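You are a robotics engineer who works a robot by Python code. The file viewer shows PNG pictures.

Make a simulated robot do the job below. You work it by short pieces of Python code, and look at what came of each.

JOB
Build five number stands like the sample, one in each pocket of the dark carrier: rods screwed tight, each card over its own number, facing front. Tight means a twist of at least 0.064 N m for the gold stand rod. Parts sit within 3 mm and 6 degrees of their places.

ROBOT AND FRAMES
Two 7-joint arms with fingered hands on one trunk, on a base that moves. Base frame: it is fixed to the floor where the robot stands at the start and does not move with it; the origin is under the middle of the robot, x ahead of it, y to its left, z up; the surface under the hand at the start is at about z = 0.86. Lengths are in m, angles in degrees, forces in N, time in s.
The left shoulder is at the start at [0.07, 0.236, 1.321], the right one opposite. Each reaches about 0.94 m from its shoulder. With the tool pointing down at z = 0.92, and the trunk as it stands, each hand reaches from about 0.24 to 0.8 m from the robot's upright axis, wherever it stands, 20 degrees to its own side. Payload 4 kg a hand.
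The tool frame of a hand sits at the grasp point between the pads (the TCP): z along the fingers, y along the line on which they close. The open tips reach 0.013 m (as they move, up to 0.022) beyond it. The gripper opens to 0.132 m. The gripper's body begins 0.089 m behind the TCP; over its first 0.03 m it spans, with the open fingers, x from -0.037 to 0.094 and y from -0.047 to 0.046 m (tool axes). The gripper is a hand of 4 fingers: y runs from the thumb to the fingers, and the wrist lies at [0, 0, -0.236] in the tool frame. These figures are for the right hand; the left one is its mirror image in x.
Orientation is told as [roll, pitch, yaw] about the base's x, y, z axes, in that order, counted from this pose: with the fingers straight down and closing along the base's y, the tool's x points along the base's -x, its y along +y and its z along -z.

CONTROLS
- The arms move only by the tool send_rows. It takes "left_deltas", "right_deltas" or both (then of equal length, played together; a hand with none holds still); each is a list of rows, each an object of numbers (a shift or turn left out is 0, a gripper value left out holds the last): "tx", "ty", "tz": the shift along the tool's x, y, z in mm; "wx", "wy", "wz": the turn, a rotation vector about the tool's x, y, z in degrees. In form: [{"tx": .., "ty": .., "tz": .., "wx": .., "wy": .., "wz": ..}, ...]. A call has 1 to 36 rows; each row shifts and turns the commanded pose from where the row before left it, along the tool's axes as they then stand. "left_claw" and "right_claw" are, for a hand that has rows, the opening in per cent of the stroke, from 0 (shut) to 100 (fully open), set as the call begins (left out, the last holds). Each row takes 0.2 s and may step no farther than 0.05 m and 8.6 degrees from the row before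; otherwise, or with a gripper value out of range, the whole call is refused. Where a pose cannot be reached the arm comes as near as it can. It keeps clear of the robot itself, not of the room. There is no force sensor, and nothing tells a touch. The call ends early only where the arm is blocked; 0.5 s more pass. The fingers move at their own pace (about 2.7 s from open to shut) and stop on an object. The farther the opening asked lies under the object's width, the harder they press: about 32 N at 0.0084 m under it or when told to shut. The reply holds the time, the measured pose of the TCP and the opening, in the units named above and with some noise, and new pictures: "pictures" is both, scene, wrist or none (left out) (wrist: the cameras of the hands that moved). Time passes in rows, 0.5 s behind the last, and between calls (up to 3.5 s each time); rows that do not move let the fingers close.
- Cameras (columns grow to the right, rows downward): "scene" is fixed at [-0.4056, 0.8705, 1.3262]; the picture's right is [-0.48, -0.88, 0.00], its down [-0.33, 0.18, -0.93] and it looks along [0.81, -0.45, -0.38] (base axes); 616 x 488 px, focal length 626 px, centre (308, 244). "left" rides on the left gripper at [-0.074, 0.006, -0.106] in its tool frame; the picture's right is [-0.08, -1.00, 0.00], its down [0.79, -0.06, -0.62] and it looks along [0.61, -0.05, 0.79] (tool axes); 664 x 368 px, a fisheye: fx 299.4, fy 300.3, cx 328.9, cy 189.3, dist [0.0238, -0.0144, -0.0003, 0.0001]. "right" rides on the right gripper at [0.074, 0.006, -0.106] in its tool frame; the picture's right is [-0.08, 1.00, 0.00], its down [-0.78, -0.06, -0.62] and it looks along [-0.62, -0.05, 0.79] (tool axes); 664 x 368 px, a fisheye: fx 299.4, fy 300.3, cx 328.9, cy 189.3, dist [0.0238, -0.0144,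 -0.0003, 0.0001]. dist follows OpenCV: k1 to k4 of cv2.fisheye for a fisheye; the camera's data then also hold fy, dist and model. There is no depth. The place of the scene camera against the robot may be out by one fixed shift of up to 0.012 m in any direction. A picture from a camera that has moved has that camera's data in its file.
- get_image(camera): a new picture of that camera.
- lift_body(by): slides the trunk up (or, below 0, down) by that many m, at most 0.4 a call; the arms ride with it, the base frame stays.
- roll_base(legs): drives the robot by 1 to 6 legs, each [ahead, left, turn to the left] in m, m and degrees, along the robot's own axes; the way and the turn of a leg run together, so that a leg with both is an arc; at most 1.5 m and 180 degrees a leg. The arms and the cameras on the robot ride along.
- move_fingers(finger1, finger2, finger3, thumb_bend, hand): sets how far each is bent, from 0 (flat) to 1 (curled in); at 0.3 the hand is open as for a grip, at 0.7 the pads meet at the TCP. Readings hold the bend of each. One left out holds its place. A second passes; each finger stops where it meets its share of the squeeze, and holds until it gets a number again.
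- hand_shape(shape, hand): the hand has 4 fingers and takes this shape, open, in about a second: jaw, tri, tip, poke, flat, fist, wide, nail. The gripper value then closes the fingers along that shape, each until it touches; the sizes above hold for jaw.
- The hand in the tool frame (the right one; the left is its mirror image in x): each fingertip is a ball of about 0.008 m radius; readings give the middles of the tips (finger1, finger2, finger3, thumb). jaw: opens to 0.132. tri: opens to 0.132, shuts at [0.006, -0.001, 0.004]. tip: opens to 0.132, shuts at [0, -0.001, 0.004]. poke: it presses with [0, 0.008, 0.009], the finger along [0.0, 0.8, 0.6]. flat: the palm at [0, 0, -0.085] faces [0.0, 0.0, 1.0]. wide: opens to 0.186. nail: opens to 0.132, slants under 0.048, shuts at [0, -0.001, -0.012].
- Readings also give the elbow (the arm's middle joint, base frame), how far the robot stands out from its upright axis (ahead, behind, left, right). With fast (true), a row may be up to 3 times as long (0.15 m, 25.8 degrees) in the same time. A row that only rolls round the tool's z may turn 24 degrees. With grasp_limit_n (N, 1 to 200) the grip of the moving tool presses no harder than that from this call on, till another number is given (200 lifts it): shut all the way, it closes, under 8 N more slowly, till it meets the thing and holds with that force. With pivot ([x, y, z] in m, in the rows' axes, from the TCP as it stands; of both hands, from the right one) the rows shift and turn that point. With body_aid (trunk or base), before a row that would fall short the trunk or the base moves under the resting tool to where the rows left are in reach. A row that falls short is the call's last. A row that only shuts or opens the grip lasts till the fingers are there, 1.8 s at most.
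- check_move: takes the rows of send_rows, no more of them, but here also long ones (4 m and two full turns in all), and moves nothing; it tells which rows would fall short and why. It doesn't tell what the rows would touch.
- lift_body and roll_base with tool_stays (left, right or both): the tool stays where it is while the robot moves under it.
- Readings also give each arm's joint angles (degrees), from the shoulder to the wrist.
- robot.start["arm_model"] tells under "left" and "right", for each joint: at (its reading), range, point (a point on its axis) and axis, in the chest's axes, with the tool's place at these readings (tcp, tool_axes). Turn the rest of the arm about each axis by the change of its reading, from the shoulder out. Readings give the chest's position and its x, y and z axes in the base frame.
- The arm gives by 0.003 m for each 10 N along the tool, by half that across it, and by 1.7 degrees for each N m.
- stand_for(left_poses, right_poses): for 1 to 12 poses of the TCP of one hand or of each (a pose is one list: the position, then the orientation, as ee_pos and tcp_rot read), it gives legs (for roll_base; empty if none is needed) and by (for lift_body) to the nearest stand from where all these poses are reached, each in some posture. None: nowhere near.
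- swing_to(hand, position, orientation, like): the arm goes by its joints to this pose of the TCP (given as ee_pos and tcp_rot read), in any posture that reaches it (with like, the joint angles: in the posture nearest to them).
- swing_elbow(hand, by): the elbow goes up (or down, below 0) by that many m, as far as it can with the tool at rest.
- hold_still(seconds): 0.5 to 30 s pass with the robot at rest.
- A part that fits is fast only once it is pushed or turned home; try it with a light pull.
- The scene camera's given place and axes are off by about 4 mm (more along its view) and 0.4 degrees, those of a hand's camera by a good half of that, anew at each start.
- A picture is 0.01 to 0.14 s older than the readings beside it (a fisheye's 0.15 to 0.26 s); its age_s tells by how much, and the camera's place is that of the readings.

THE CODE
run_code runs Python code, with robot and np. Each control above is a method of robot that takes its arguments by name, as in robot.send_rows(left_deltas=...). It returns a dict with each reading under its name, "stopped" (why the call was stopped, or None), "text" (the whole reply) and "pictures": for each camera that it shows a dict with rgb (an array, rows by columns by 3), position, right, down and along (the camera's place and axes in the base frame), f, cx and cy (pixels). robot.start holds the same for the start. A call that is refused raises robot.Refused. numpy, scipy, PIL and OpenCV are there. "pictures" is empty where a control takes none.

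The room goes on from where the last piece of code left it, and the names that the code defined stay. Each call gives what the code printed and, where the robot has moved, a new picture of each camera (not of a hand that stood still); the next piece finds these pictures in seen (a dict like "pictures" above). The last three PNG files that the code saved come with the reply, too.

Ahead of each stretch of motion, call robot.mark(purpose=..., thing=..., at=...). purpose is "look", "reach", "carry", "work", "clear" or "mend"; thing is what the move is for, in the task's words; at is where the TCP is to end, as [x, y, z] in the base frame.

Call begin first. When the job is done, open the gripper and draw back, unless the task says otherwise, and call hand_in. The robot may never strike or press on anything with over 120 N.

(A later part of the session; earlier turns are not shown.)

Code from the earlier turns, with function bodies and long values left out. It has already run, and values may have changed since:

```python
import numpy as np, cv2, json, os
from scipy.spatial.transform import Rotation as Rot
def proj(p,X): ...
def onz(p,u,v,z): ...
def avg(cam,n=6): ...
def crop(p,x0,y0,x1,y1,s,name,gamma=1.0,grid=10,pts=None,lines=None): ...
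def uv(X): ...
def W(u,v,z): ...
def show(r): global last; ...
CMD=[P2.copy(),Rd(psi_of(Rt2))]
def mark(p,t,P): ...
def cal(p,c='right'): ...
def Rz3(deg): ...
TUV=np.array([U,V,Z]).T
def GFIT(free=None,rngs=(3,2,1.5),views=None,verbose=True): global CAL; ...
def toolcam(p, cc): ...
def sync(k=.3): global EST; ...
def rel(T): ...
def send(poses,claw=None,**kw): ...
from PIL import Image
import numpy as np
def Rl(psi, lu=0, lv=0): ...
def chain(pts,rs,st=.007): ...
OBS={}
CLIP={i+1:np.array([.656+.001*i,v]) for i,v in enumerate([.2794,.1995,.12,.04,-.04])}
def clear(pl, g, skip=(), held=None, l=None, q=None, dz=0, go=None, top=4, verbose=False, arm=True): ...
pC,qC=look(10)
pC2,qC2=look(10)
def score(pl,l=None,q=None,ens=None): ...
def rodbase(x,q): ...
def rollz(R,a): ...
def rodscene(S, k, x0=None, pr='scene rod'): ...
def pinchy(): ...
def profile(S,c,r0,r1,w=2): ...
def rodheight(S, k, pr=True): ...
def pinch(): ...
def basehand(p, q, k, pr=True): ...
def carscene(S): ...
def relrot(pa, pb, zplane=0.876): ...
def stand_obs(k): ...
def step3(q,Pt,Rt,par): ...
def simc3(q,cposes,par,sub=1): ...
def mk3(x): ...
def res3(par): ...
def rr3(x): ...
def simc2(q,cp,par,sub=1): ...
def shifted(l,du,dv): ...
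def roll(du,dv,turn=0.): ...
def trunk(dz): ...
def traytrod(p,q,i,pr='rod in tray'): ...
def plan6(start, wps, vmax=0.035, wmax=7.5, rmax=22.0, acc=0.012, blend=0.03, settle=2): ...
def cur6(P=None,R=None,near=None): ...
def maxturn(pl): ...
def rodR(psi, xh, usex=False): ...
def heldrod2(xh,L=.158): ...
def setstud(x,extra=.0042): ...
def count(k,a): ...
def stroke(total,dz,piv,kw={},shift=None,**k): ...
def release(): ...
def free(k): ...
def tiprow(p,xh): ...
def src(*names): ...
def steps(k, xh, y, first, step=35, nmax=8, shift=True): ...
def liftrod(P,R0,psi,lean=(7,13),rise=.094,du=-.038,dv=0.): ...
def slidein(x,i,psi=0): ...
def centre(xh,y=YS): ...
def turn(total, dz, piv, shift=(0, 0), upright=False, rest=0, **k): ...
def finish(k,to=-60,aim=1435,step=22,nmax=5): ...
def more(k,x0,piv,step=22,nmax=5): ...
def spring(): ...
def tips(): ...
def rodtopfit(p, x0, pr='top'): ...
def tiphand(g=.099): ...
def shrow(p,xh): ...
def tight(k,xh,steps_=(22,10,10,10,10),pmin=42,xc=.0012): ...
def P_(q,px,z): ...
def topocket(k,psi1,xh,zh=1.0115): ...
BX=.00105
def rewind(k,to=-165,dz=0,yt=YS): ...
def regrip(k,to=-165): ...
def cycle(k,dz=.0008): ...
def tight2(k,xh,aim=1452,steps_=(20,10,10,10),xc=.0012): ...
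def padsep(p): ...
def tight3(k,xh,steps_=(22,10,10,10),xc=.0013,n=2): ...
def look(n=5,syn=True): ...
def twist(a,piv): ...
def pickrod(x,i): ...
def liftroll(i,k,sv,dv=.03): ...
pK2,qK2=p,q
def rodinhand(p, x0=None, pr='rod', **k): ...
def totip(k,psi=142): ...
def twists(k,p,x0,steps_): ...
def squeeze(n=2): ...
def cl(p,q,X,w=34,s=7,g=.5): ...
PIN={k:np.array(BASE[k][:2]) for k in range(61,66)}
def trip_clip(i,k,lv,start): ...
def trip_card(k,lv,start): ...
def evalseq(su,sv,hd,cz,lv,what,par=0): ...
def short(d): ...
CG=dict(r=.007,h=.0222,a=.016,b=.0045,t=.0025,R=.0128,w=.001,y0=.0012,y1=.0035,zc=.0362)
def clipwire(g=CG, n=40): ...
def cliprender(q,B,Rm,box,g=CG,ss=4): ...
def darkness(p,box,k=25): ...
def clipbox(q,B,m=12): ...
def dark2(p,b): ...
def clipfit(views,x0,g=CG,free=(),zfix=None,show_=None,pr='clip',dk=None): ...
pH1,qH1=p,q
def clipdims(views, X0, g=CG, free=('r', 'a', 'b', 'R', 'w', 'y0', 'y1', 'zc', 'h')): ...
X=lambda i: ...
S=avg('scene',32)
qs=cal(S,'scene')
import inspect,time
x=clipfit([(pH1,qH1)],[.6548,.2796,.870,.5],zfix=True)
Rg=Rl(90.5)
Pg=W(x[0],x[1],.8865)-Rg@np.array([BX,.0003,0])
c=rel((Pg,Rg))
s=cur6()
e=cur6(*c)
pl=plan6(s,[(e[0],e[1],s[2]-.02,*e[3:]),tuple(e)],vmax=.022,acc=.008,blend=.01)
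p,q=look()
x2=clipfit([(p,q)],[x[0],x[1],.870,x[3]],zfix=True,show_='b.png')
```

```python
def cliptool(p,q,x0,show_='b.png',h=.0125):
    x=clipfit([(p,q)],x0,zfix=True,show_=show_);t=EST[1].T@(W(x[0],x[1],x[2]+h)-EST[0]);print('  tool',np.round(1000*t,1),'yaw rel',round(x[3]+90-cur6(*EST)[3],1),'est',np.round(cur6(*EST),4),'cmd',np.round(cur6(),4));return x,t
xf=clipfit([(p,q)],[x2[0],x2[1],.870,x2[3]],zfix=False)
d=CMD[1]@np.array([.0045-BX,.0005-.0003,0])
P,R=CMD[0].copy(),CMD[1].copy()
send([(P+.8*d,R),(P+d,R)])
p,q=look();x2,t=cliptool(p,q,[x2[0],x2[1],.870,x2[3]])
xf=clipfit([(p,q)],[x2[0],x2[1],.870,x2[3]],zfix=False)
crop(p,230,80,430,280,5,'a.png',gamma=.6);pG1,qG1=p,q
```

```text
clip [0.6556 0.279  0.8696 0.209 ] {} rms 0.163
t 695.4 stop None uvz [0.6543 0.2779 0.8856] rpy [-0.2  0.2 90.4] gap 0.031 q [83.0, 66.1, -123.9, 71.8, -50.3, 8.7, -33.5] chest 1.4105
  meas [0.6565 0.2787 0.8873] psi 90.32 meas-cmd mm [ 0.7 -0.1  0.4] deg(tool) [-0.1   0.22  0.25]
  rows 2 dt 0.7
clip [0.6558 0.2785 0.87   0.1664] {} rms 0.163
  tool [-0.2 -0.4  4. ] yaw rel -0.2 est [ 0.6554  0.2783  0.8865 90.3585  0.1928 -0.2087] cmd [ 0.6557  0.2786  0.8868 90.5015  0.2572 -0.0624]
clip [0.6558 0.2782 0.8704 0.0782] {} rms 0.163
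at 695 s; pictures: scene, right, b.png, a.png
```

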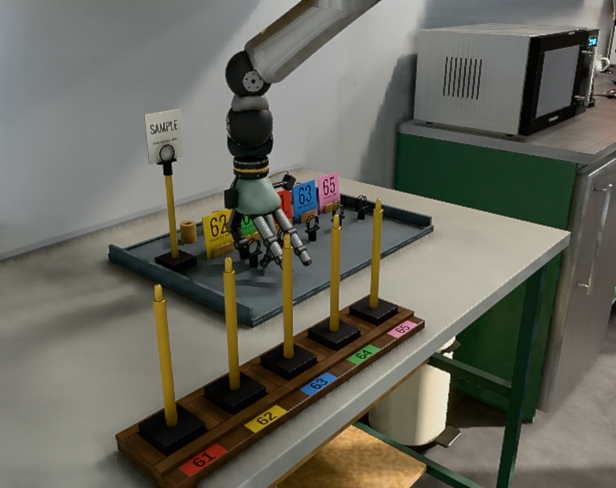

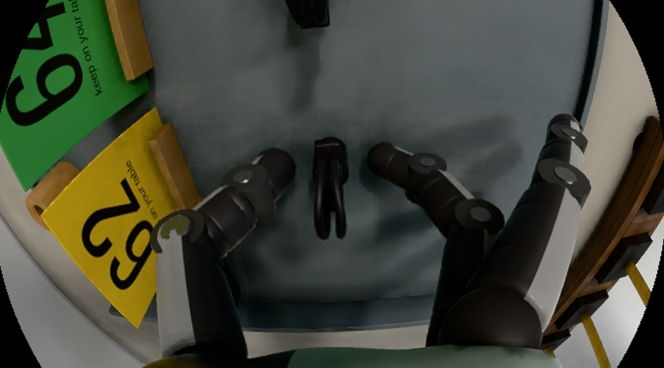

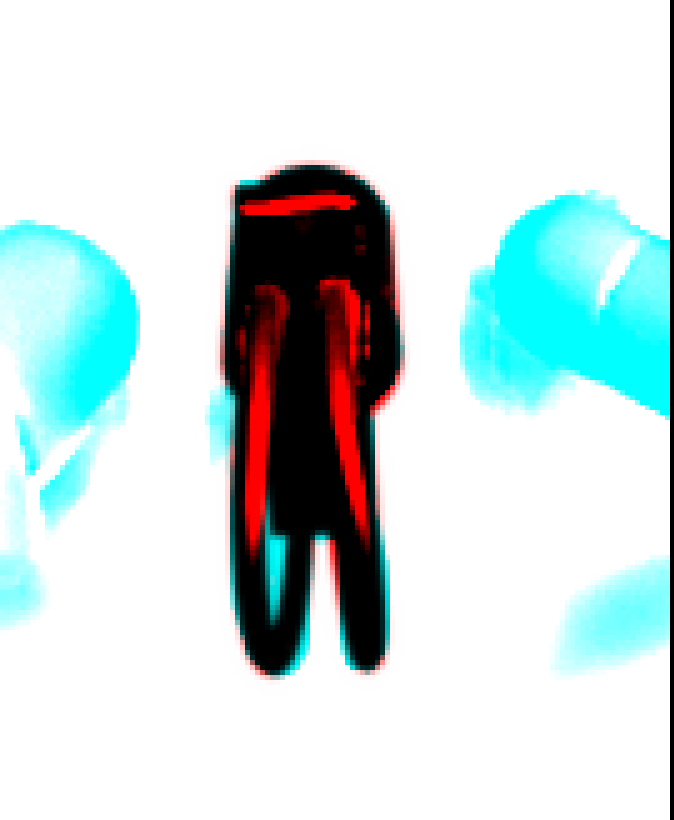

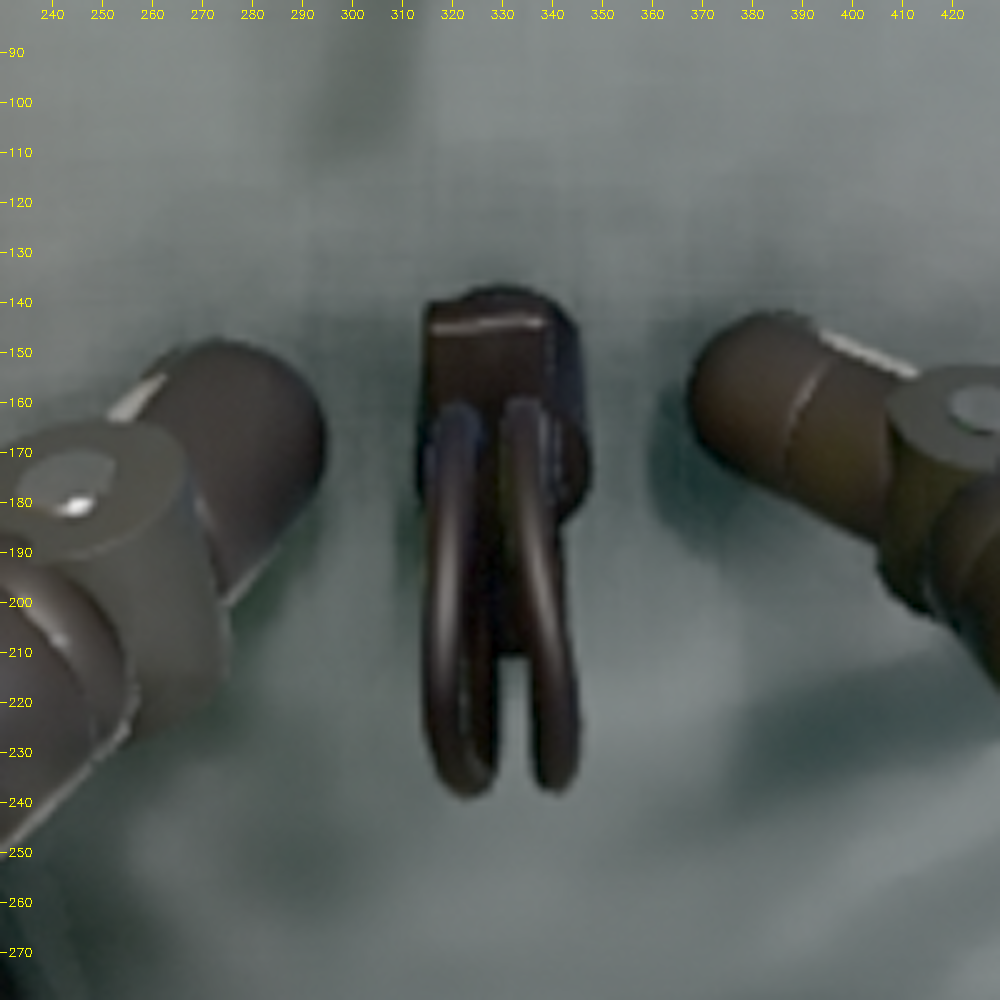

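```python
print(proj(q,W(x2[0],x2[1],.8823)))
tc=toolcam(p,CAL['right']);T=np.array(last['right_fingertips']);print(proj(tc,T[[1,3]]),proj(tc,T[[1,3]]+[BX,0,0]))
d=CMD[1]@np.array([-.0008,-.0005,0]);P,R=CMD[0]+d,CMD[1].copy()
send([(P,R),(P,R)],0,grasp_limit_n=200);tips()
p,q=look();x2,t=cliptool(p,q,[x2[0],x2[1],.870,x2[3]])
crop(p,230,80,430,280,5,'a.png',gamma=.6);pG2,qG2=p,q
```

```text
[329.8908 164.5993]
[[383.2383 160.1795]
 [276.3086 169.352 ]] [[383.3029 158.2046]
 [275.9017 167.4397]]
t 697.3 stop None uvz [0.6546 0.2782 0.8854] rpy [-0.1  0.2 90.4] gap 0.0114 q [82.9, 65.9, -123.9, 71.5, -50.4, 8.9, -33.6] chest 1.4105
  meas [0.657  0.2789 0.8872] psi 90.32 meas-cmd mm [ 0.7 -0.5  0.4] deg(tool) [-0.14  0.19  0.18]
  rows 2 dt 1.9
  tips [[22.9, 90.3, -2.0], [0.0, 13.4, 4.5], [-23.0, 88.9, -2.2], [-0.3, -12.4, 1.3]] [0.14, 0.67, 0.16, 0.66] tip 0.0114
clip [0.6529 0.2795 0.87   0.4162] {} rms 0.189
  tool [-1.   2.9  3.8] yaw rel 0.1 est [ 0.6558  0.2786  0.8863 90.3605  0.1092 -0.2244] cmd [ 0.6561  0.2792  0.8866 90.4592  0.2128 -0.1111]
at 697 s; pictures: scene, right, b.png, a.png
```

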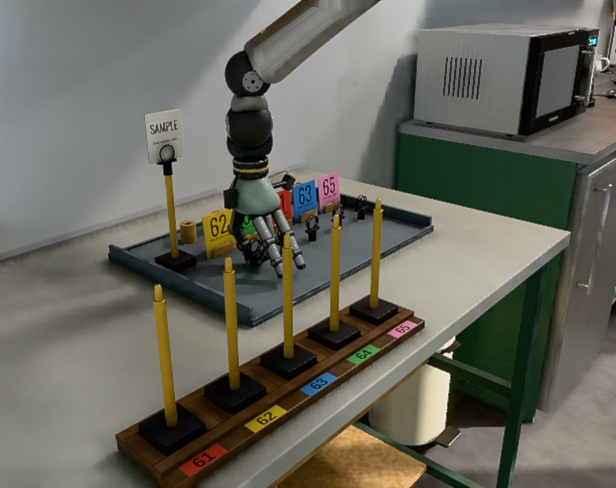

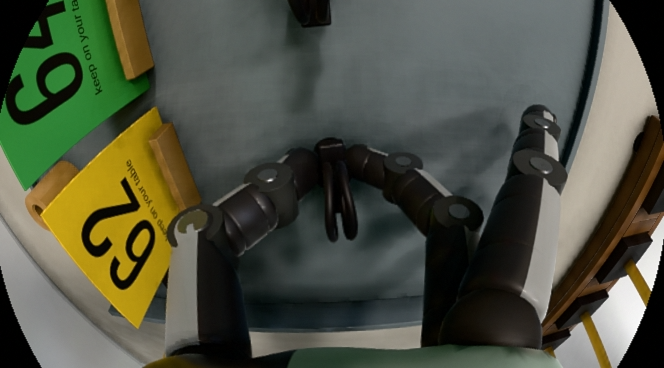

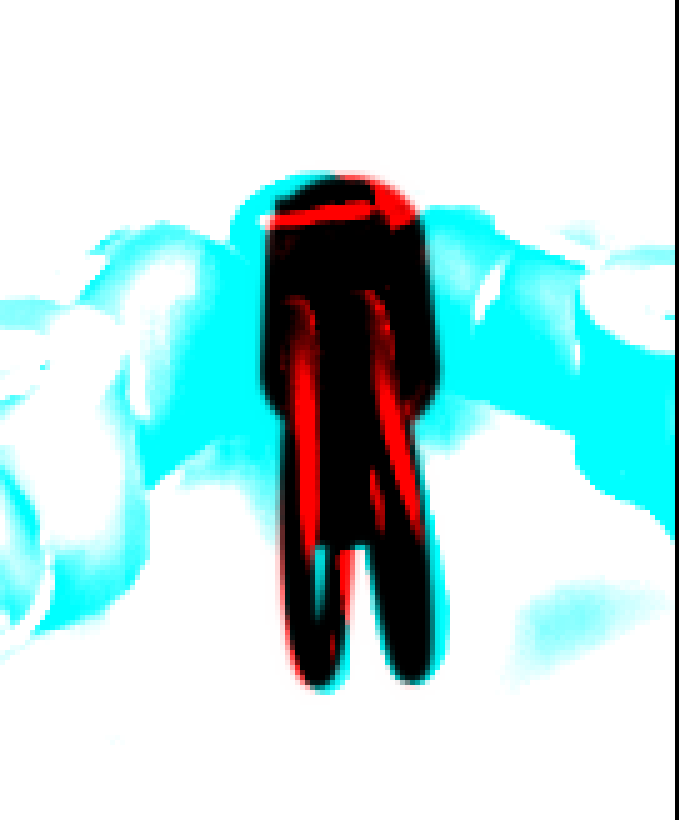

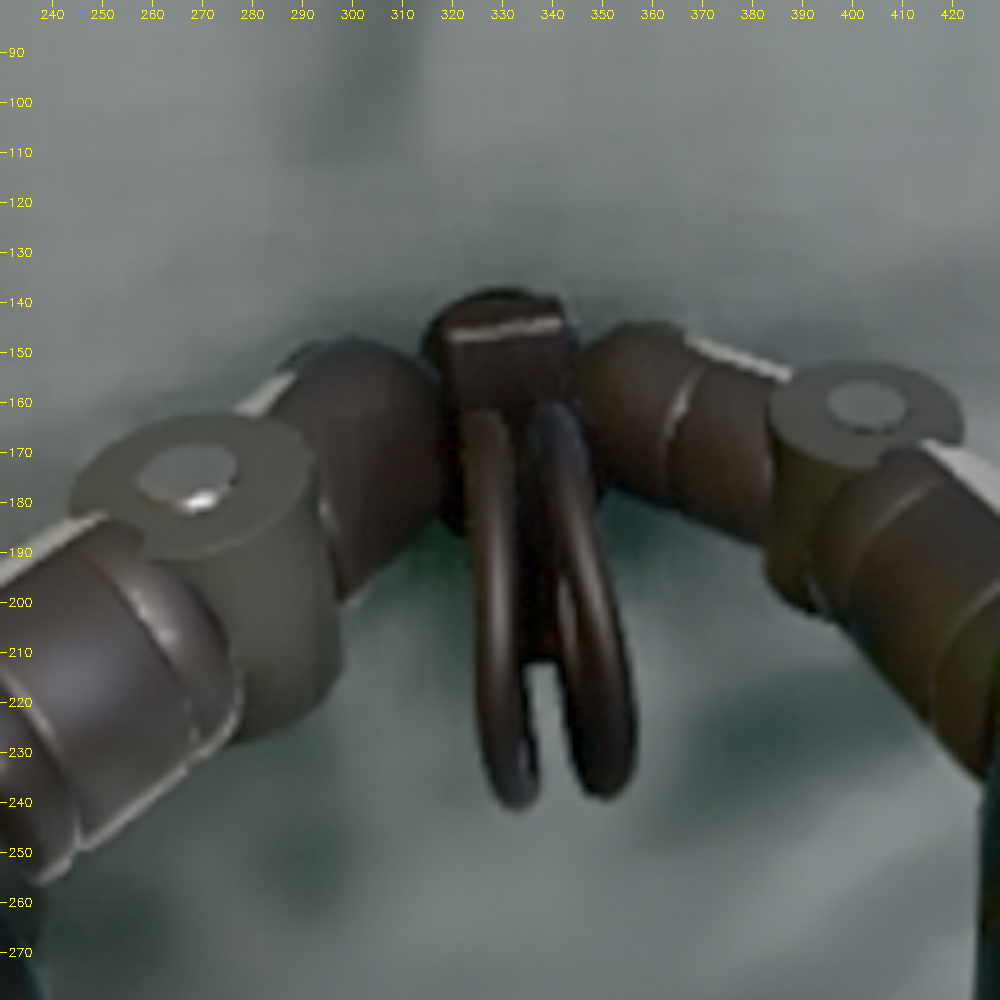

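```python
R0c=np.array([[1,0,0],[0,-1,0],[0,0,-1.]])   # clip axes in the tool frame when upright
def cliprot(x): return Rot.from_rotvec(np.radians(x[3:6])).as_matrix()@R0c
def clipin(p,x0,zw=3.,show_='b.png',D=None,M=None,pr=True,g=CG):
    # x: socket axis at 12.5 mm over the foot (mm, tool frame) and rotation vector (deg)
    tc=toolcam(p,CAL['right']);b=[300,122,372,256]
    D=dark2(p,b) if D is None else D
    if M is None: M=~p['mask'][b[1]:b[3],b[0]:b[2]]
    def rend(x):
        R=cliprot(x);return cliprender(tc,x[:3]/1000-R@[0,0,.0125],R,b,g)
    x0=np.array(x0,float);sc=np.array([1,1,1,2,2,2.]);z=np.zeros(6)
    for bl in(2.5,1.,.01):
        f=lambda z:np.r_[cv2.GaussianBlur((rend(x0+z*sc)-D)*M,(0,0),bl).ravel(),z*[.03,.03,zw,.03,.03,.03]]
        J=lambda z,h=.15:np.array([(f(z+h*e)-f(z-h*e))/(2*h) for e in np.eye(6)]).T
        for it in range(5): z=z-np.linalg.lstsq(J(z),f(z),rcond=None)[0]
    x=x0+z*sc;R=cliprot(x)
    if pr: print('  in hand',np.round(x,1),'foot',np.round(x[:3]-12.5*R[:,2],1),'rms',round(float(np.sqrt(np.mean(f(z)**2))),3))
    if show_:
        r=rend(x);im=np.dstack([1-D,1-r,1-r])*(.6+.4*M[...,None]);a=cv2.resize((im*255).astype(np.uint8),None,fx=6,fy=6,interpolation=cv2.INTER_NEAREST)
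        c=crop(p,*b,6,None,gamma=.6,grid=0);cs,_=cv2.findContours((cv2.resize(r,None,fx=6,fy=6,interpolation=cv2.INTER_CUBIC)>.5).astype(np.uint8),cv2.RETR_LIST,cv2.CHAIN_APPROX_NONE);c2=c.copy();cv2.drawContours(c2,cs,-1,(0,255,0),1)
        Image.fromarray(np.hstack([a,c2])).save(show_)
    return x
xa=clipin(pG1,[-.2,-.4,4,0,0,0],show_='a.png');xb=clipin(pG2,[0,1,3.8,4,0,0])
```

```text
  in hand [ 0.1 -0.4  3.6  0.1 -0.8  0.2] foot [-0.1 -0.5 16.1] rms 0.224
  in hand [-1.  -0.3  3.8  5.2  2.8 -3.7] foot [-0.5 -1.5 16.3] rms 0.226
at 697 s; pictures: a.png, b.png
```

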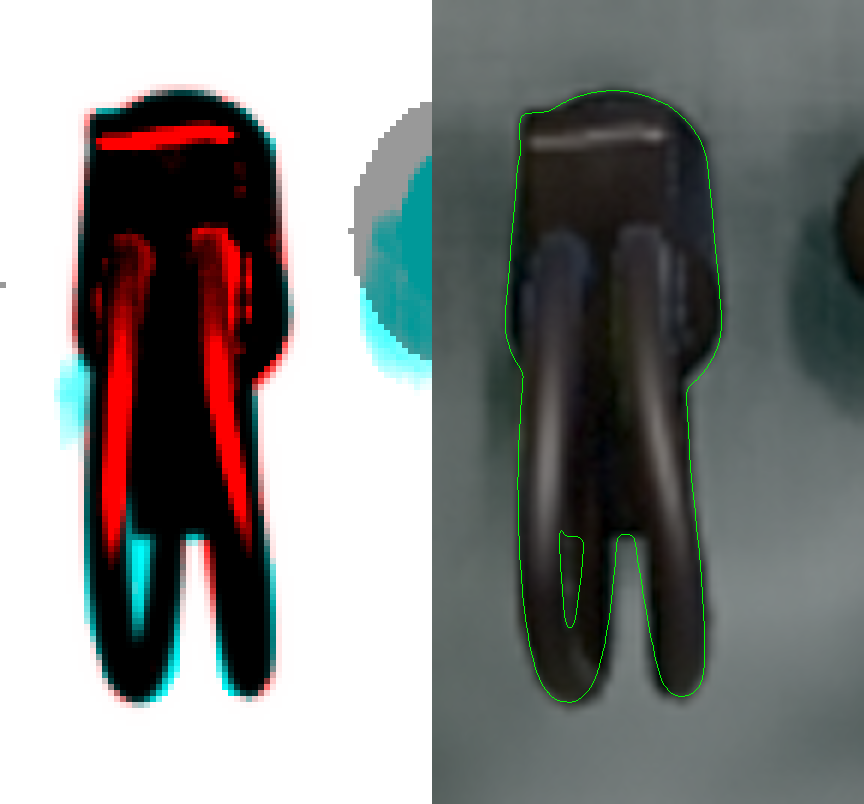

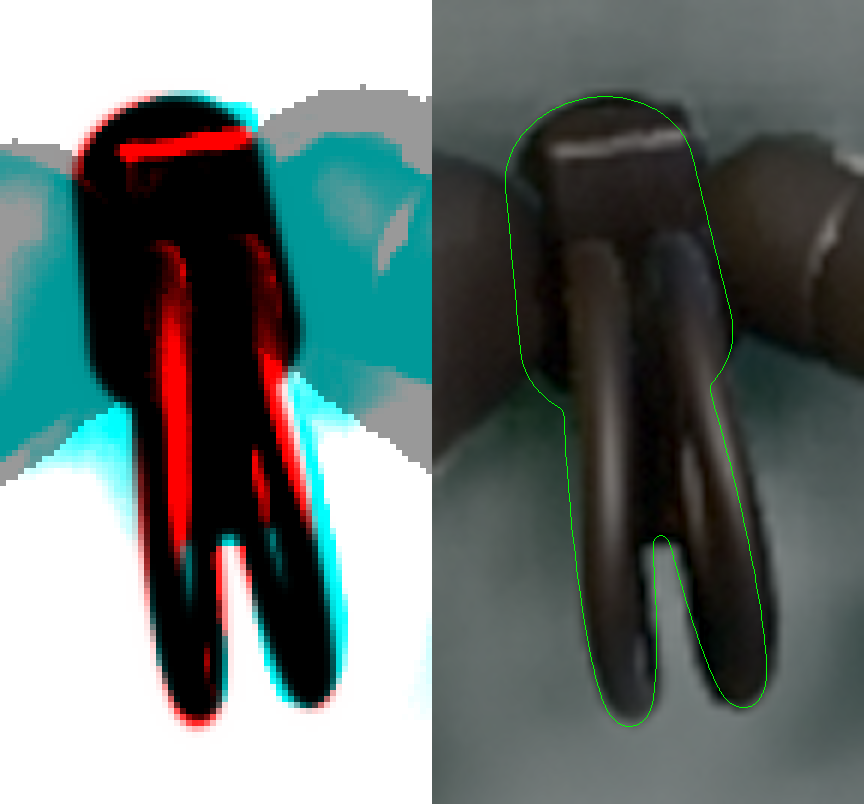

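```python
from scipy.ndimage import map_coordinates,gaussian_filter
from scipy.optimize import least_squares
def clippts(x,g,cam):
    # silhouette points (tool frame, m) and a second point a little outside; x in mm / deg
    R=cliprot(x);B=x[:3]/1000-R@[0,0,.0125];c=R.T@(cam-B);A=[];O=[];K=[]
    for t in np.radians(np.arange(-60,61,10)):
        n=np.array([np.cos(t),np.sin(t),0]);A.append(g['r']*n);O.append(g['r']*n+.0005*n);K.append(0)
    for s in(-1,1):
        cen=lambda t:np.array([g['R']*np.sin(t),s*(g['y0']+(g['y1']-g['y0'])*(1+np.cos(t))/2),g['zc']+g['R']*np.cos(t)])
        for t in np.radians(np.arange(-150,61,7.5)):
            w=cen(t);tg=cen(t+.01)-cen(t-.01);nn=np.cross(tg,w-c);nn/=np.linalg.norm(nn)
            for e in(-1,1): A.append(w+e*g['w']*nn);O.append(w+e*(g['w']+.0005)*nn);K.append(1 if s<0 else 2)
    for y in(-.0005,0,.0005): A.append([-g['a2'],y,g['h']+g['t']]);O.append([-g['a2']-.0005,y,g['h']+g['t']]);K.append(3)
    for y in np.linspace(-.003,.003,5): A.append([g['a'],y,g['h']+g['t']]);O.append([g['a']+.0005,y,g['h']+g['t']]);K.append(4)
    for e in(-1,1): A.append([g['a'],e*g['b'],g['h']+g['t']]);O.append([g['a'],e*(g['b']+.0005),g['h']+g['t']]);K.append(5)
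    f=lambda X:np.array(X)@R.T+B
    return f(A),f(O),np.array(K)
CG['a2']=CG['a']
def clipedge(p,x0,g=CG,free=(),zw=3.,show_='b.png',pr=True,tc=None,fixpose=False):
    tc=tc or toolcam(p,CAL['right']);G=gaussian_filter(p['frgb'].mean(2),.5);cam=np.array(tc['position']);x=np.array(x0,float);x0=x.copy();gg=dict(g);b=[296,118,376,260]
    fin=np.zeros(G.shape,np.uint8)
    for it,rg in enumerate((4,3,2,1.6,1.6)):
        A,O,K=clippts(x,gg,cam);a,o=proj(tc,A),proj(tc,O);n=o-a;n/=np.linalg.norm(n,axis=1)[:,None]
        R=cliprot(x);sil=cliprender(tc,x[:3]/1000-R@[0,0,.0125],R,b,gg);ins=lambda P:map_coordinates(sil,[P[:,1]-b[1],P[:,0]-b[0]],order=1)
        ok=((ins(a+1.6*n)<.15)&(ins(a+2.5*n)<.3)&~p['mask'][np.round(a[:,1]+2*n[:,1]).astype(int),np.round(a[:,0]+2*n[:,0]).astype(int)])|(K>=4)
        s=np.arange(-rg,rg+.01,.1);pf=lambda d:map_coordinates(G,[a[:,1,None]+n[:,1,None]*(s+d),a[:,0,None]+n[:,0,None]*(s+d)],order=3,mode='nearest')
        gr=pf(.5)-pf(-.5);gr[K==4]=(pf(0)-(pf(1.5)+pf(-1.5))/2)[K==4];gr[K==5]*=-1
        j=gr.argmax(1);st=gr.max(1);ok&=(st>4)&(j>0)&(j<len(s)-1);m=a+n*s[j][:,None];wt=np.where(K==5,2.,1.)[ok]
        def f(z):
            g2=dict(g);g2.update({k:g[k]+.001*v for k,v in zip(free,z[6:])});A2=clippts(z[:6],g2,cam)[0]
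            return np.r_[wt*((proj(tc,A2)-m)*n).sum(1)[ok],(z[:6]-x0)*(np.array([.05,.05,zw,.05,.05,.05]) if not fixpose else np.array([.3,.3,10,10,10,10])),z[6:]*.5]
        r=least_squares(f,np.r_[x,[1000*(gg[k]-g[k]) for k in free]],loss='soft_l1',f_scale=.4);x=r.x[:6];gg.update({k:g[k]+.001*v for k,v in zip(free,r.x[6:])})
    R=cliprot(x)
    if pr: print('  in hand',np.round(x,1),'foot',np.round(x[:3]-12.5*R[:,2],1),'n',np.bincount(K[ok],minlength=6),'rms',round(float(np.sqrt(np.mean(r.fun[:ok.sum()]**2))),2),{k:round(gg[k],4) for k in free})
    if show_:
        c=crop(p,*b,7,None,gamma=.6,grid=0);F=lambda P:tuple(int(round(v)) for v in (P-b[:2]+.5)*7-.5)
        for P,Q in zip(m[ok],proj(tc,clippts(x,gg,cam)[0])[ok]): cv2.circle(c,F(P),2,(255,0,0),-1);cv2.circle(c,F(Q),1,(0,255,0),-1)
        Image.fromarray(c).save(show_)
    return (x,gg) if free else x
xa,g1=clipedge(pG1,[-.2,-.4,4,-.2,0,0],free=('r','a','a2','b','R','w','y0','y1','zc'),fixpose=True,show_='a.png')
xa=clipedge(pG1,[-.2,-.4,4,0,0,0],g=g1,show_=None)
xb=clipedge(pG2,[-1,.3,3.8,5,0,0],g=g1)
```

```text
in hand [-0.3 -0.2  4.  -0.2  0.   0. ] foot [-0.3 -0.2 16.5] n [10 34 25  1  5  2] rms 0.44 {'r': np.float64(0.0078), 'a': np.float64(0.0169), 'a2': np.float64(0.0178), 'b': np.float64(0.0041), 'R': np.float64(0.0128), 'w': np.float64(0.0018), 'y0': np.float64(0.0023), 'y1': np.float64(0.0035), 'zc': np.float64(0.0371)}
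  in hand [-0.3 -0.3  4.  -0.1  0.   0. ] foot [-0.3 -0.2 16.5] n [10 35 25  1  5  2] rms 0.45 {}
  in hand [-0.2  0.4  3.1  4.7  0.9 -0.6] foot [-0.  -0.6 15.6] n [12 24 29  2  5  2] rms 0.55 {}
at 697 s; pictures: a.png, b.png
```

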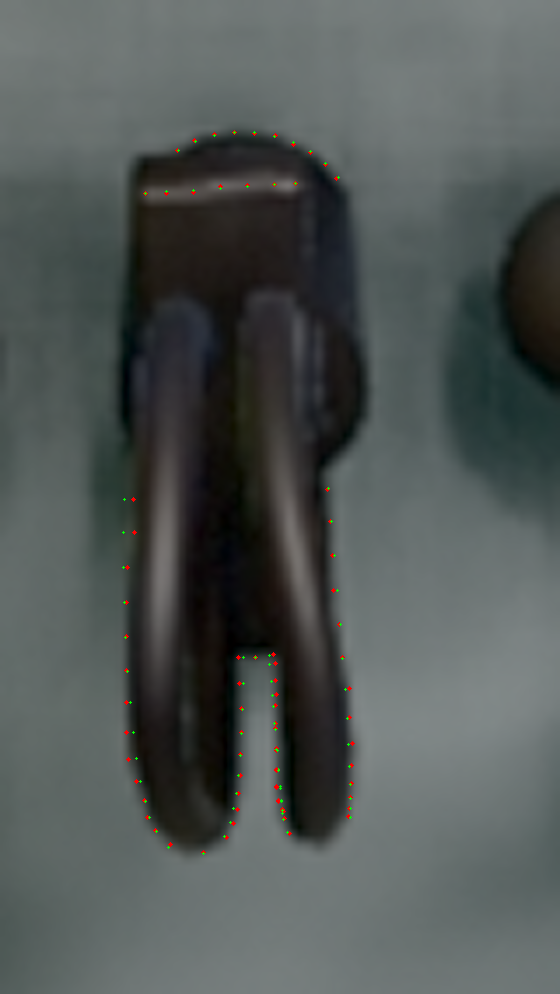

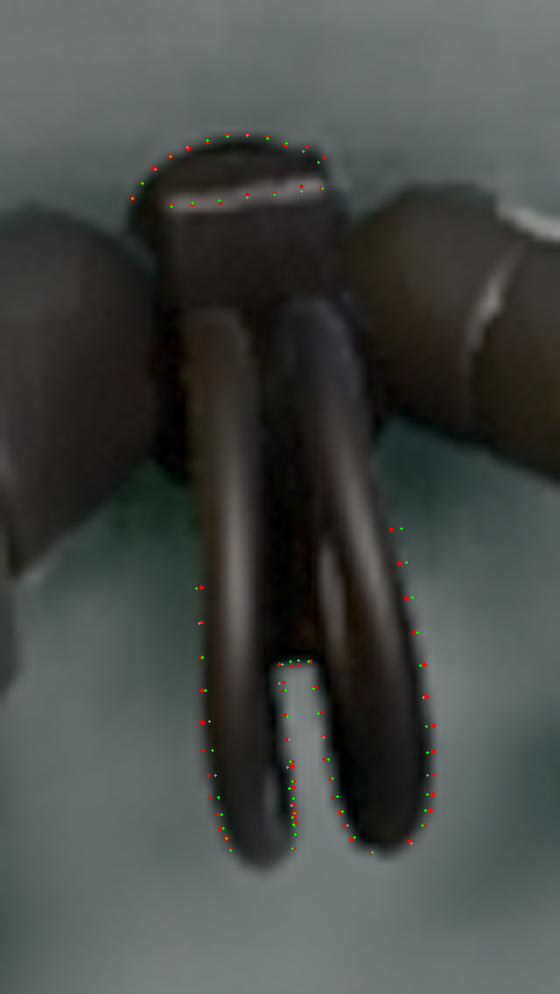

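```python
s=inspect.getsource(clippts).replace("np.arange(-150,61,7.5)","np.r_[np.arange(-150,-60,7.5),np.arange(-60,-24,1.5),np.arange(-22.5,61,7.5)]")
exec(s)
xa,g1=clipedge(pG1,[-.2,-.4,4,-.2,0,0],g=g1,free=('r','a','a2','b','R','w','y0','y1','zc'),fixpose=True,show_='a.png')
xb=clipedge(pG2,[-.2,.4,3.5,4.7,0,0],g=g1,zw=6)
for i in range(3):
    if min(last['right_bend'][0],last['right_bend'][2])>=.23: break
    show(robot.hold_still(seconds=.9));tips()
p,q=look();xb=clipedge(p,xb,g=g1,zw=6);pG3=p
```

```text
in hand [-0.2 -0.2  4.  -0.2  0.  -0. ] foot [-0.2 -0.2 16.5] n [10 64 44  1  5  2] rms 0.39 {'r': np.float64(0.0077), 'a': np.float64(0.0168), 'a2': np.float64(0.018), 'b': np.float64(0.0041), 'R': np.float64(0.0127), 'w': np.float64(0.0018), 'y0': np.float64(0.0023), 'y1': np.float64(0.0035), 'zc': np.float64(0.0373)}
  in hand [-0.2  0.4  3.2  4.7  1.2 -0.4] foot [ 0.1 -0.6 15.6] n [13 43 58  2  5  2] rms 0.46 {}
t 698.2 stop None uvz [0.6547 0.2783 0.8855] rpy [-0.1  0.2 90.4] gap 0.0115 q [82.9, 65.9, -123.9, 71.5, -50.4, 8.9, -33.6] chest 1.4105
  tips [[23.2, 86.4, 0.3], [0.0, 13.4, 4.5], [-23.5, 78.8, 3.9], [-0.3, -12.4, 1.3]] [0.18, 0.67, 0.25, 0.66] tip 0.0115
t 699.1 stop None uvz [0.6547 0.2783 0.8855] rpy [-0.1  0.2 90.4] gap 0.0115 q [82.9, 65.9, -123.9, 71.5, -50.4, 8.9, -33.6] chest 1.4105
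  tips [[23.0, 82.5, 1.8], [0.0, 13.4, 4.5], [-23.5, 78.8, 3.9], [-0.3, -12.4, 1.3]] [0.21, 0.67, 0.25, 0.66] tip 0.0115
t 700.0 stop None uvz [0.6547 0.2783 0.8855] rpy [-0.1  0.2 90.4] gap 0.0115 q [82.9, 65.9, -123.9, 71.5, -50.3, 8.9, -33.6] chest 1.4105
  tips [[23.0, 82.5, 1.8], [0.0, 13.4, 4.5], [-23.5, 78.8, 3.9], [-0.3, -12.4, 1.3]] [0.21, 0.67, 0.25, 0.66] tip 0.0115
  in hand [-0.1  0.4  3.1  4.7  1.3 -0.4] foot [ 0.2 -0.6 15.5] n [13 43 59  2  5  2] rms 0.47 {}
at 700 s; pictures: scene, a.png, b.png
```

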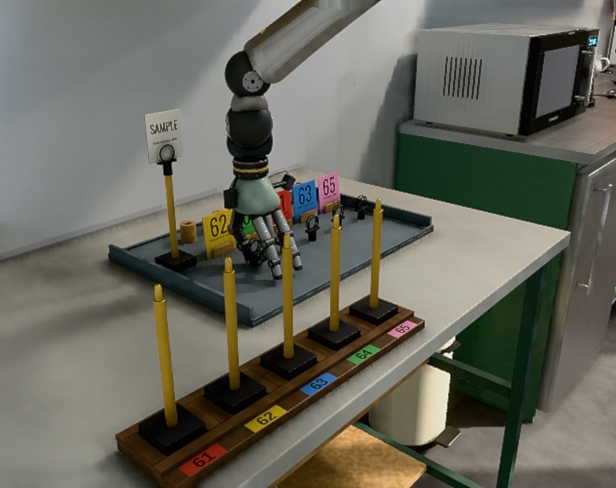

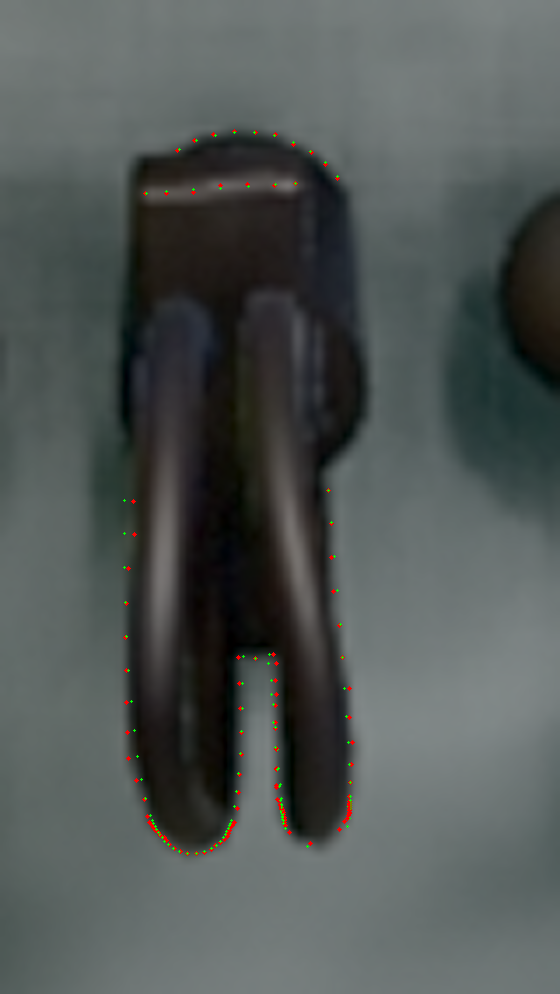

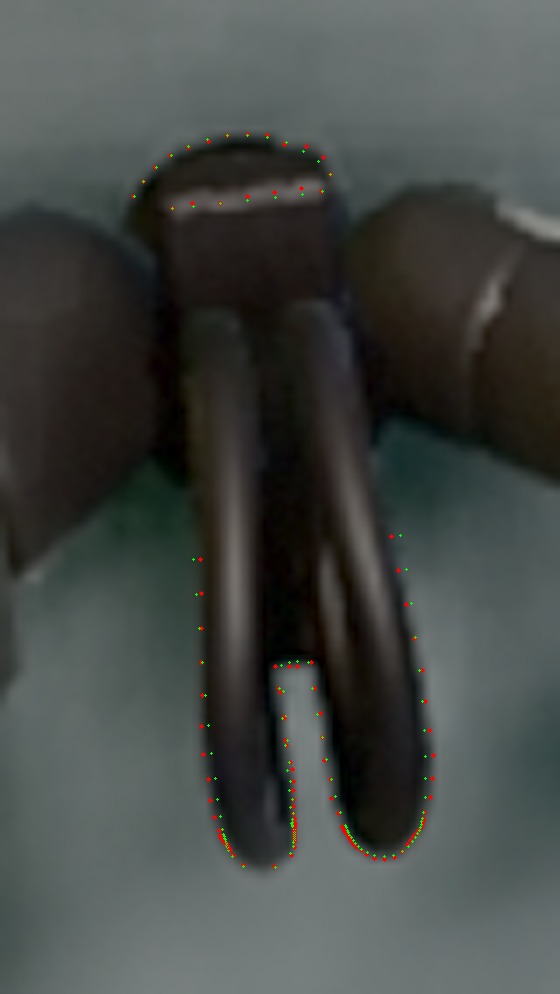

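```python
CG2=dict(g1)
def clipheld(x):
    R=cliprot(x);B=x[:3]/1000-R@[0,0,.0125]
    return np.array([np.r_[B+R@np.array(a),r] for a,r in [((0,0,.006),.009),((0,0,.016),.009),((.013,0,.022),.006),((-.013,0,.022),.006),((0,0,.037),.015)]])
def outer(): 
    T=np.array(last['right_fingertips']);S=[]
    for t in T[[0,2]]: S+=chain([tuple(t),(t[0],t[1]-.018,-.035),(t[0],.034,-.09)],[.009,.0105,.011])
    return np.array(S)
def clippose(x,foot,yaw=89.):
    Rc=cliprot(x);B=x[:3]/1000-Rc@[0,0,.0125];R=Rl(yaw)@R0c@Rc.T
    return W(*foot)-R@B,R
def carryclip(x,k,z=1.0690,chk=True,zv=1.105):
    T=clippose(x,[*PIN[k],z]);e=cur6(*T);s=cur6();d=e[:2]-s[:2];n=d/np.linalg.norm(d);mid=lambda f:s[3:]+f*(e[3:]-s[3:])
    wps=[(s[0],s[1],s[2]+.05,*s[3:]),(*(s[:2]+.45*d),zv,*mid(.7)),(e[0],e[1],zv,*e[3:]),tuple(e)]
    pl=plan6(s,wps,vmax=.04,acc=.011,blend=.04);return pl,T
print(PIN);XC=xb.copy()
pl,T=carryclip(XC,61);print(cur6(*T),len(pl))
OBS.pop('clip1',None)
clear(pl,.0115,held=np.vstack([clipheld(XC),outer()]),top=6);print(score(pl))
```

```text
{61: array([0.3855, 0.6585]), 62: array([0.3848, 0.5681]), 63: array([0.3818, 0.4797]), 64: array([0.3784, 0.3895]), 65: array([0.3785, 0.2981])}
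[ 0.3862  0.6583  1.0845 88.5811 -4.6234  1.3911] 21
  model0: err 0 margin 6 (j5) elbow z 1.375..1.487 end [0.449 0.376 1.476] [ 104   25 -114   91  -69   16   25] dq 5
  model1: err 0 margin 10 (j5) elbow z 1.375..1.492 end [0.448 0.376 1.479] [ 104   25 -115   91  -68   16   25] dq 5
  gaps: trayfloor 4 (HELD at [0.656 0.279 0.892]); P61 5 (HELD at [0.386 0.658 1.085]); table 10 (HELD at [0.656 0.279 0.892]); R61 21 (HELD at [0.386 0.658 1.085]); card62 23 (thumb at [0.656 0.279 0.892]); shelf 30 (arm at [0.534 0.45  1.098])
(array([0.0333, 0.0348, 0.0373]), array([ 6.2579,  9.7485, 12.7947]), array([0., 0., 0.]), array([1.4763, 1.4789, 1.4823]))
at 700 s; pictures: none, as the robot has not moved
```

```python
mark('carry','clip',clippose(XC,[*PIN[61],1.0445])[0])
send(pl);tips()
p,q=look();xb=clipedge(p,XC,g=CG2,zw=6);pP1,qP1=p,q
crop(p,250,60,410,270,5,'a.png',gamma=.7)
ps=avg('scene',8);sP1=ps
c=proj(cal(ps),W(*PIN[61],1.07));crop(ps,c[0]-50,c[1]-60,c[0]+50,c[1]+45,9,'c.png',gamma=.7)
print(cur6(*EST),cur6())
```

```text
t 705.3 stop None uvz [0.3854 0.6554 1.0869] rpy [ 4.6 -1.4 89.1] gap 0.0 q [104.5, 26.0, -114.3, 92.9, -68.2, 15.7, 24.9] chest 1.4102
  meas [0.3843 0.6576 1.0855] psi 89.05 meas-cmd mm [-1.8 -0.8  1. ] deg(tool) [ 0.08 -0.07 -0.42]
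  rows 21 dt 5.3
  tips [[23.0, 78.1, 3.5], [0.4, 2.7, 4.6], [-22.8, 78.5, 2.7], [0.0, -6.6, 2.1]] [0.27, 0.72, 0.26, 0.71] tip 0.0
  in hand [  0.4   2.7   3.1  13.4   1.3 -10.1] foot [ 0.4 -0.2 15.2] n [2 0 0 0 4 1] rms 0.43 {}
[ 0.3849  0.6565  1.0862 89.0774 -4.5579  1.4624] [ 0.3858  0.6578  1.085  88.73   -4.6037  1.4124]
at 705 s; pictures: scene, right, b.png, a.png, c.png
```

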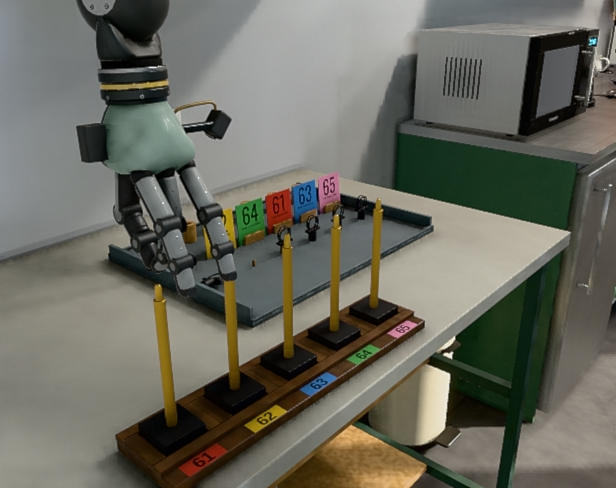

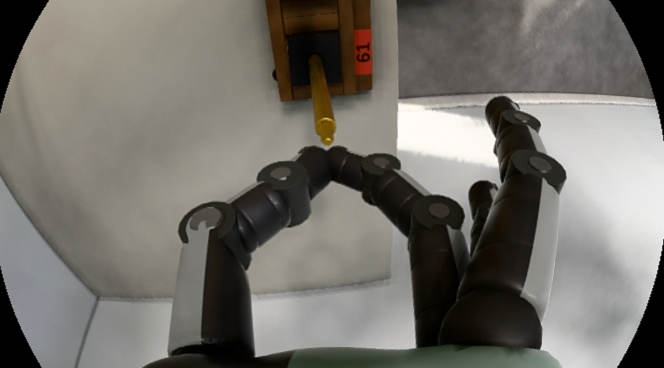

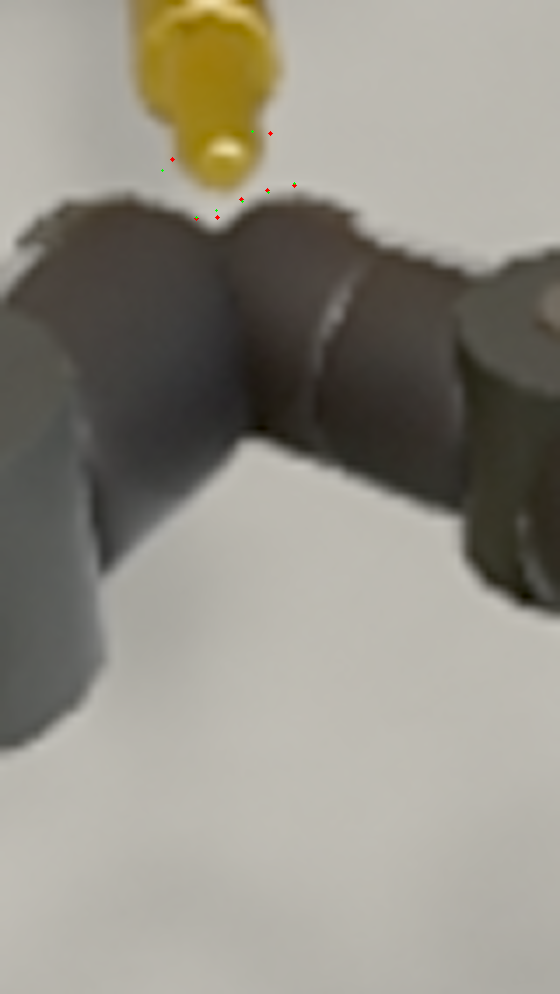

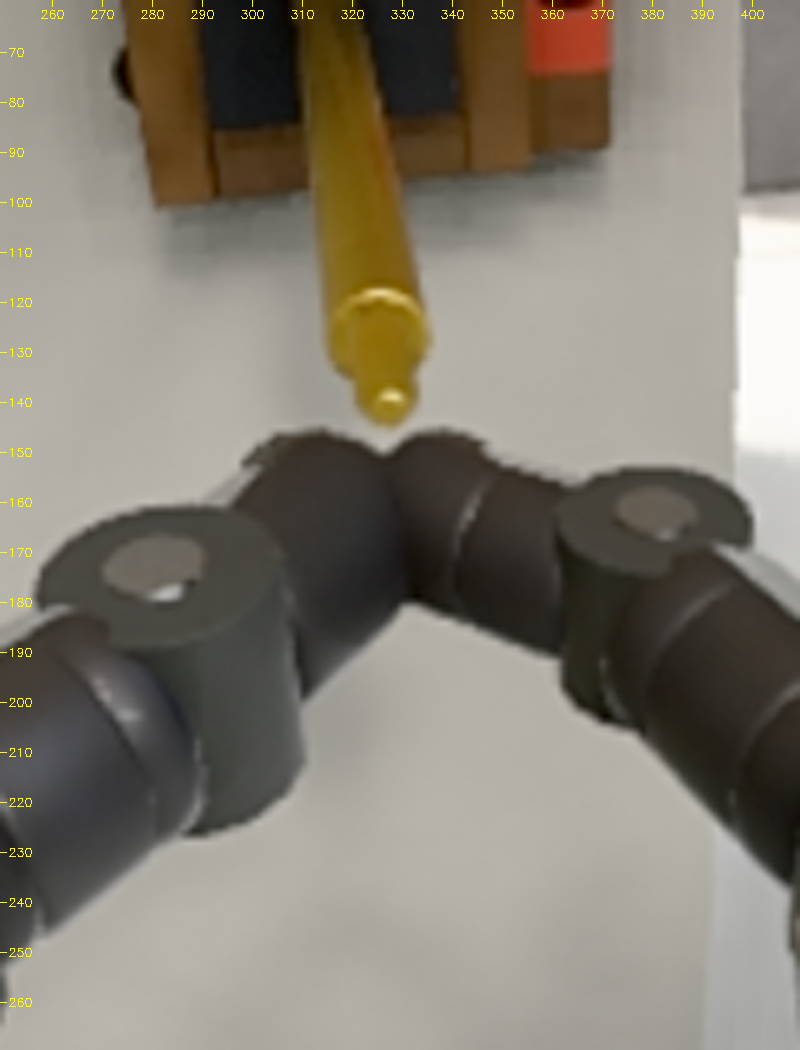

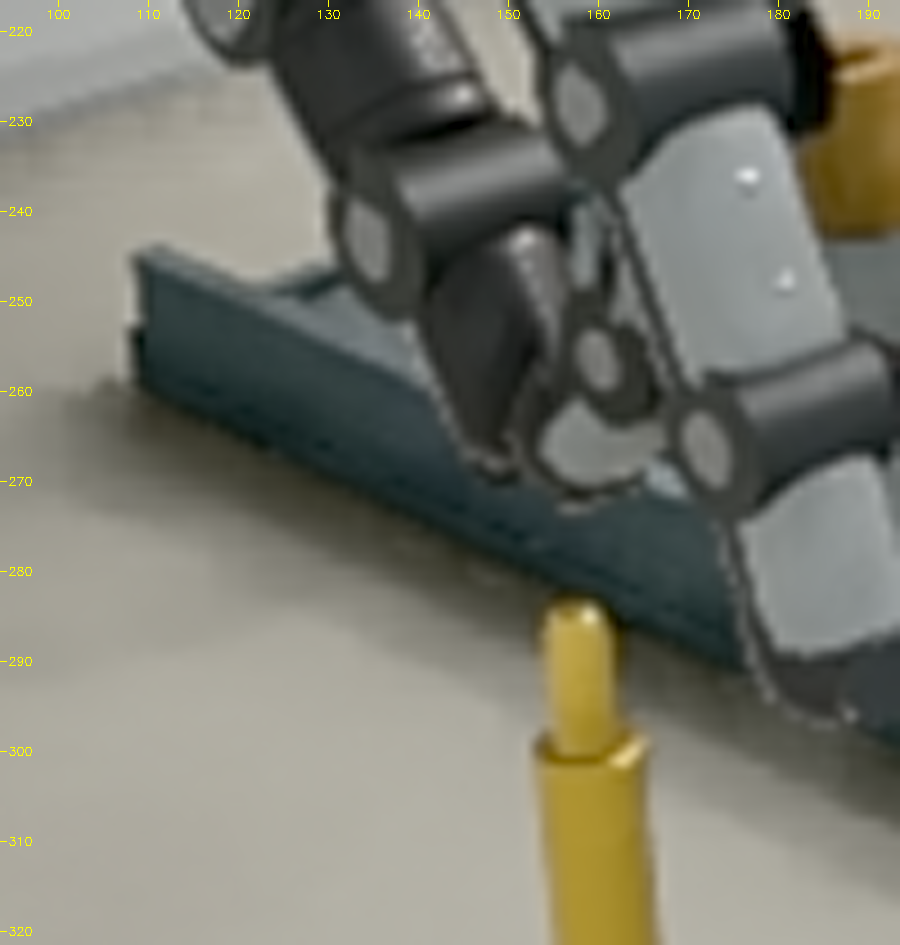

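```python
ps=avg('scene',12);sP1=ps
crop(ps,160,215,300,315,8,'a.png',gamma=.6)
crop(ps,230,190,380,280,8,'b.png',gamma=.6)
qs=cal(ps)
for px in[(254,267),(208,281)]: print(uv(onz(qs,*px,.87)),uv(onz(qs,*px,.877)))
print(uv(qs['position']),{k:v for k,v in OBS.items() if 'tray' in k or 'lip' in k or 's_' in k})
```

```text
[0.6481 0.2698 0.87  ] [0.6368 0.2804 0.877 ]
[0.6648 0.3603 0.87  ] [0.6533 0.3695 0.877 ]
[-0.0869  0.9582  1.3252] {'trayfloor': ('b', array([0.697, 0.162, 0.865]), array([0.181, 0.255, 0.004]), array([[ 0.9999, -0.014 ,  0.    ],
       [ 0.014 ,  0.9999,  0.    ],
       [ 0.    ,  0.    ,  1.    ]])), 'traywallL': ['b', array([0.7   , 0.4205, 0.8805]), array([0.186 , 0.0035, 0.0125]), array([[ 0.9999, -0.014 ,  0.    ],
       [ 0.014 ,  0.9999,  0.    ],
       [ 0.    ,  0.    ,  1.    ]])], 'traywallR': ('b', array([ 0.7  , -0.093,  0.882]), array([0.183, 0.003, 0.016]), array([[ 0.9999, -0.014 ,  0.    ],
       [ 0.014 ,  0.9999,  0.    ],
       [ 0.    ,  0.    ,  1.    ]])), 's_base': ('b', array([0.7597, 0.371 , 0.877 ]), array([0.026, 0.026, 0.009]), array([[ 1., -0.,  0.],
       [ 0.,  1.,  0.],
       [ 0.,  0.,  1.]])), 's_rod': ('c', array([0.7597, 0.371 ]), 0.006, 0.88, 1.04), 's_clip': ('c', array([0.7597, 0.371 ]), 0.008, 1.036, 1.06), 's_bar': ('b', array([0.7597, 0.371 , 1.059 ]), array([0.005, 0.016, 0.004]), array([[ 1., -0.,  0.],
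       [ 0.,  1.,  0.],
       [ 0.,  0.,  1.]])), 's_card': ('b', array([0.7597, 0.3705, 1.101 ]), array([0.003 , 0.0355, 0.041 ]), array([[ 1., -0.,  0.],
       [ 0.,  1.,  0.],
       [ 0.,  0.,  1.]])), 'clip2': ('b', array([0.657 , 0.1995, 0.895 ]), array([0.008, 0.016, 0.026]), array([[ 1., -0.,  0.],
       [ 0.,  1.,  0.],
       [ 0.,  0.,  1.]])), 'clip3': ('b', array([0.658, 0.12 , 0.895]), array([0.008, 0.016, 0.026]), array([[ 1., -0.,  0.],
       [ 0.,  1.,  0.],
       [ 0.,  0.,  1.]])), 'clip4': ('b', array([0.659, 0.04 , 0.895]), array([0.008, 0.016, 0.026]), array([[ 1., -0.,  0.],
       [ 0.,  1.,  0.],
       [ 0.,  0.,  1.]])), 'clip5': ('b', array([ 0.66 , -0.04 ,  0.895]), array([0.008, 0.016, 0.026]), array([[ 1., -0.,  0.],
       [ 0.,  1.,  0.],
       [ 0.,  0.,  1.]])), 'lip': ('b', array([0.5142, 0.162 , 0.8695]), array([0.003 , 0.26  , 0.0065]), array([[ 0.9999, -0.014 ,  0.    ],
       [ 0.014 ,  0.9999,  0.    ],
       [ 0.    ,  0.    ,  1.    ]])), 'lipfar': ['b', array([0.8885, 0.162 , 0.8695]), array([0.003 , 0.26  , 0.0065]), array([[ 0.9999, -0.014 ,  0.    ],
       [ 0.014 ,  0.9999,  0.    ],
       [ 0.    ,  0.    ,  1.    ]])]}
at 705 s; pictures: a.png, b.png
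```

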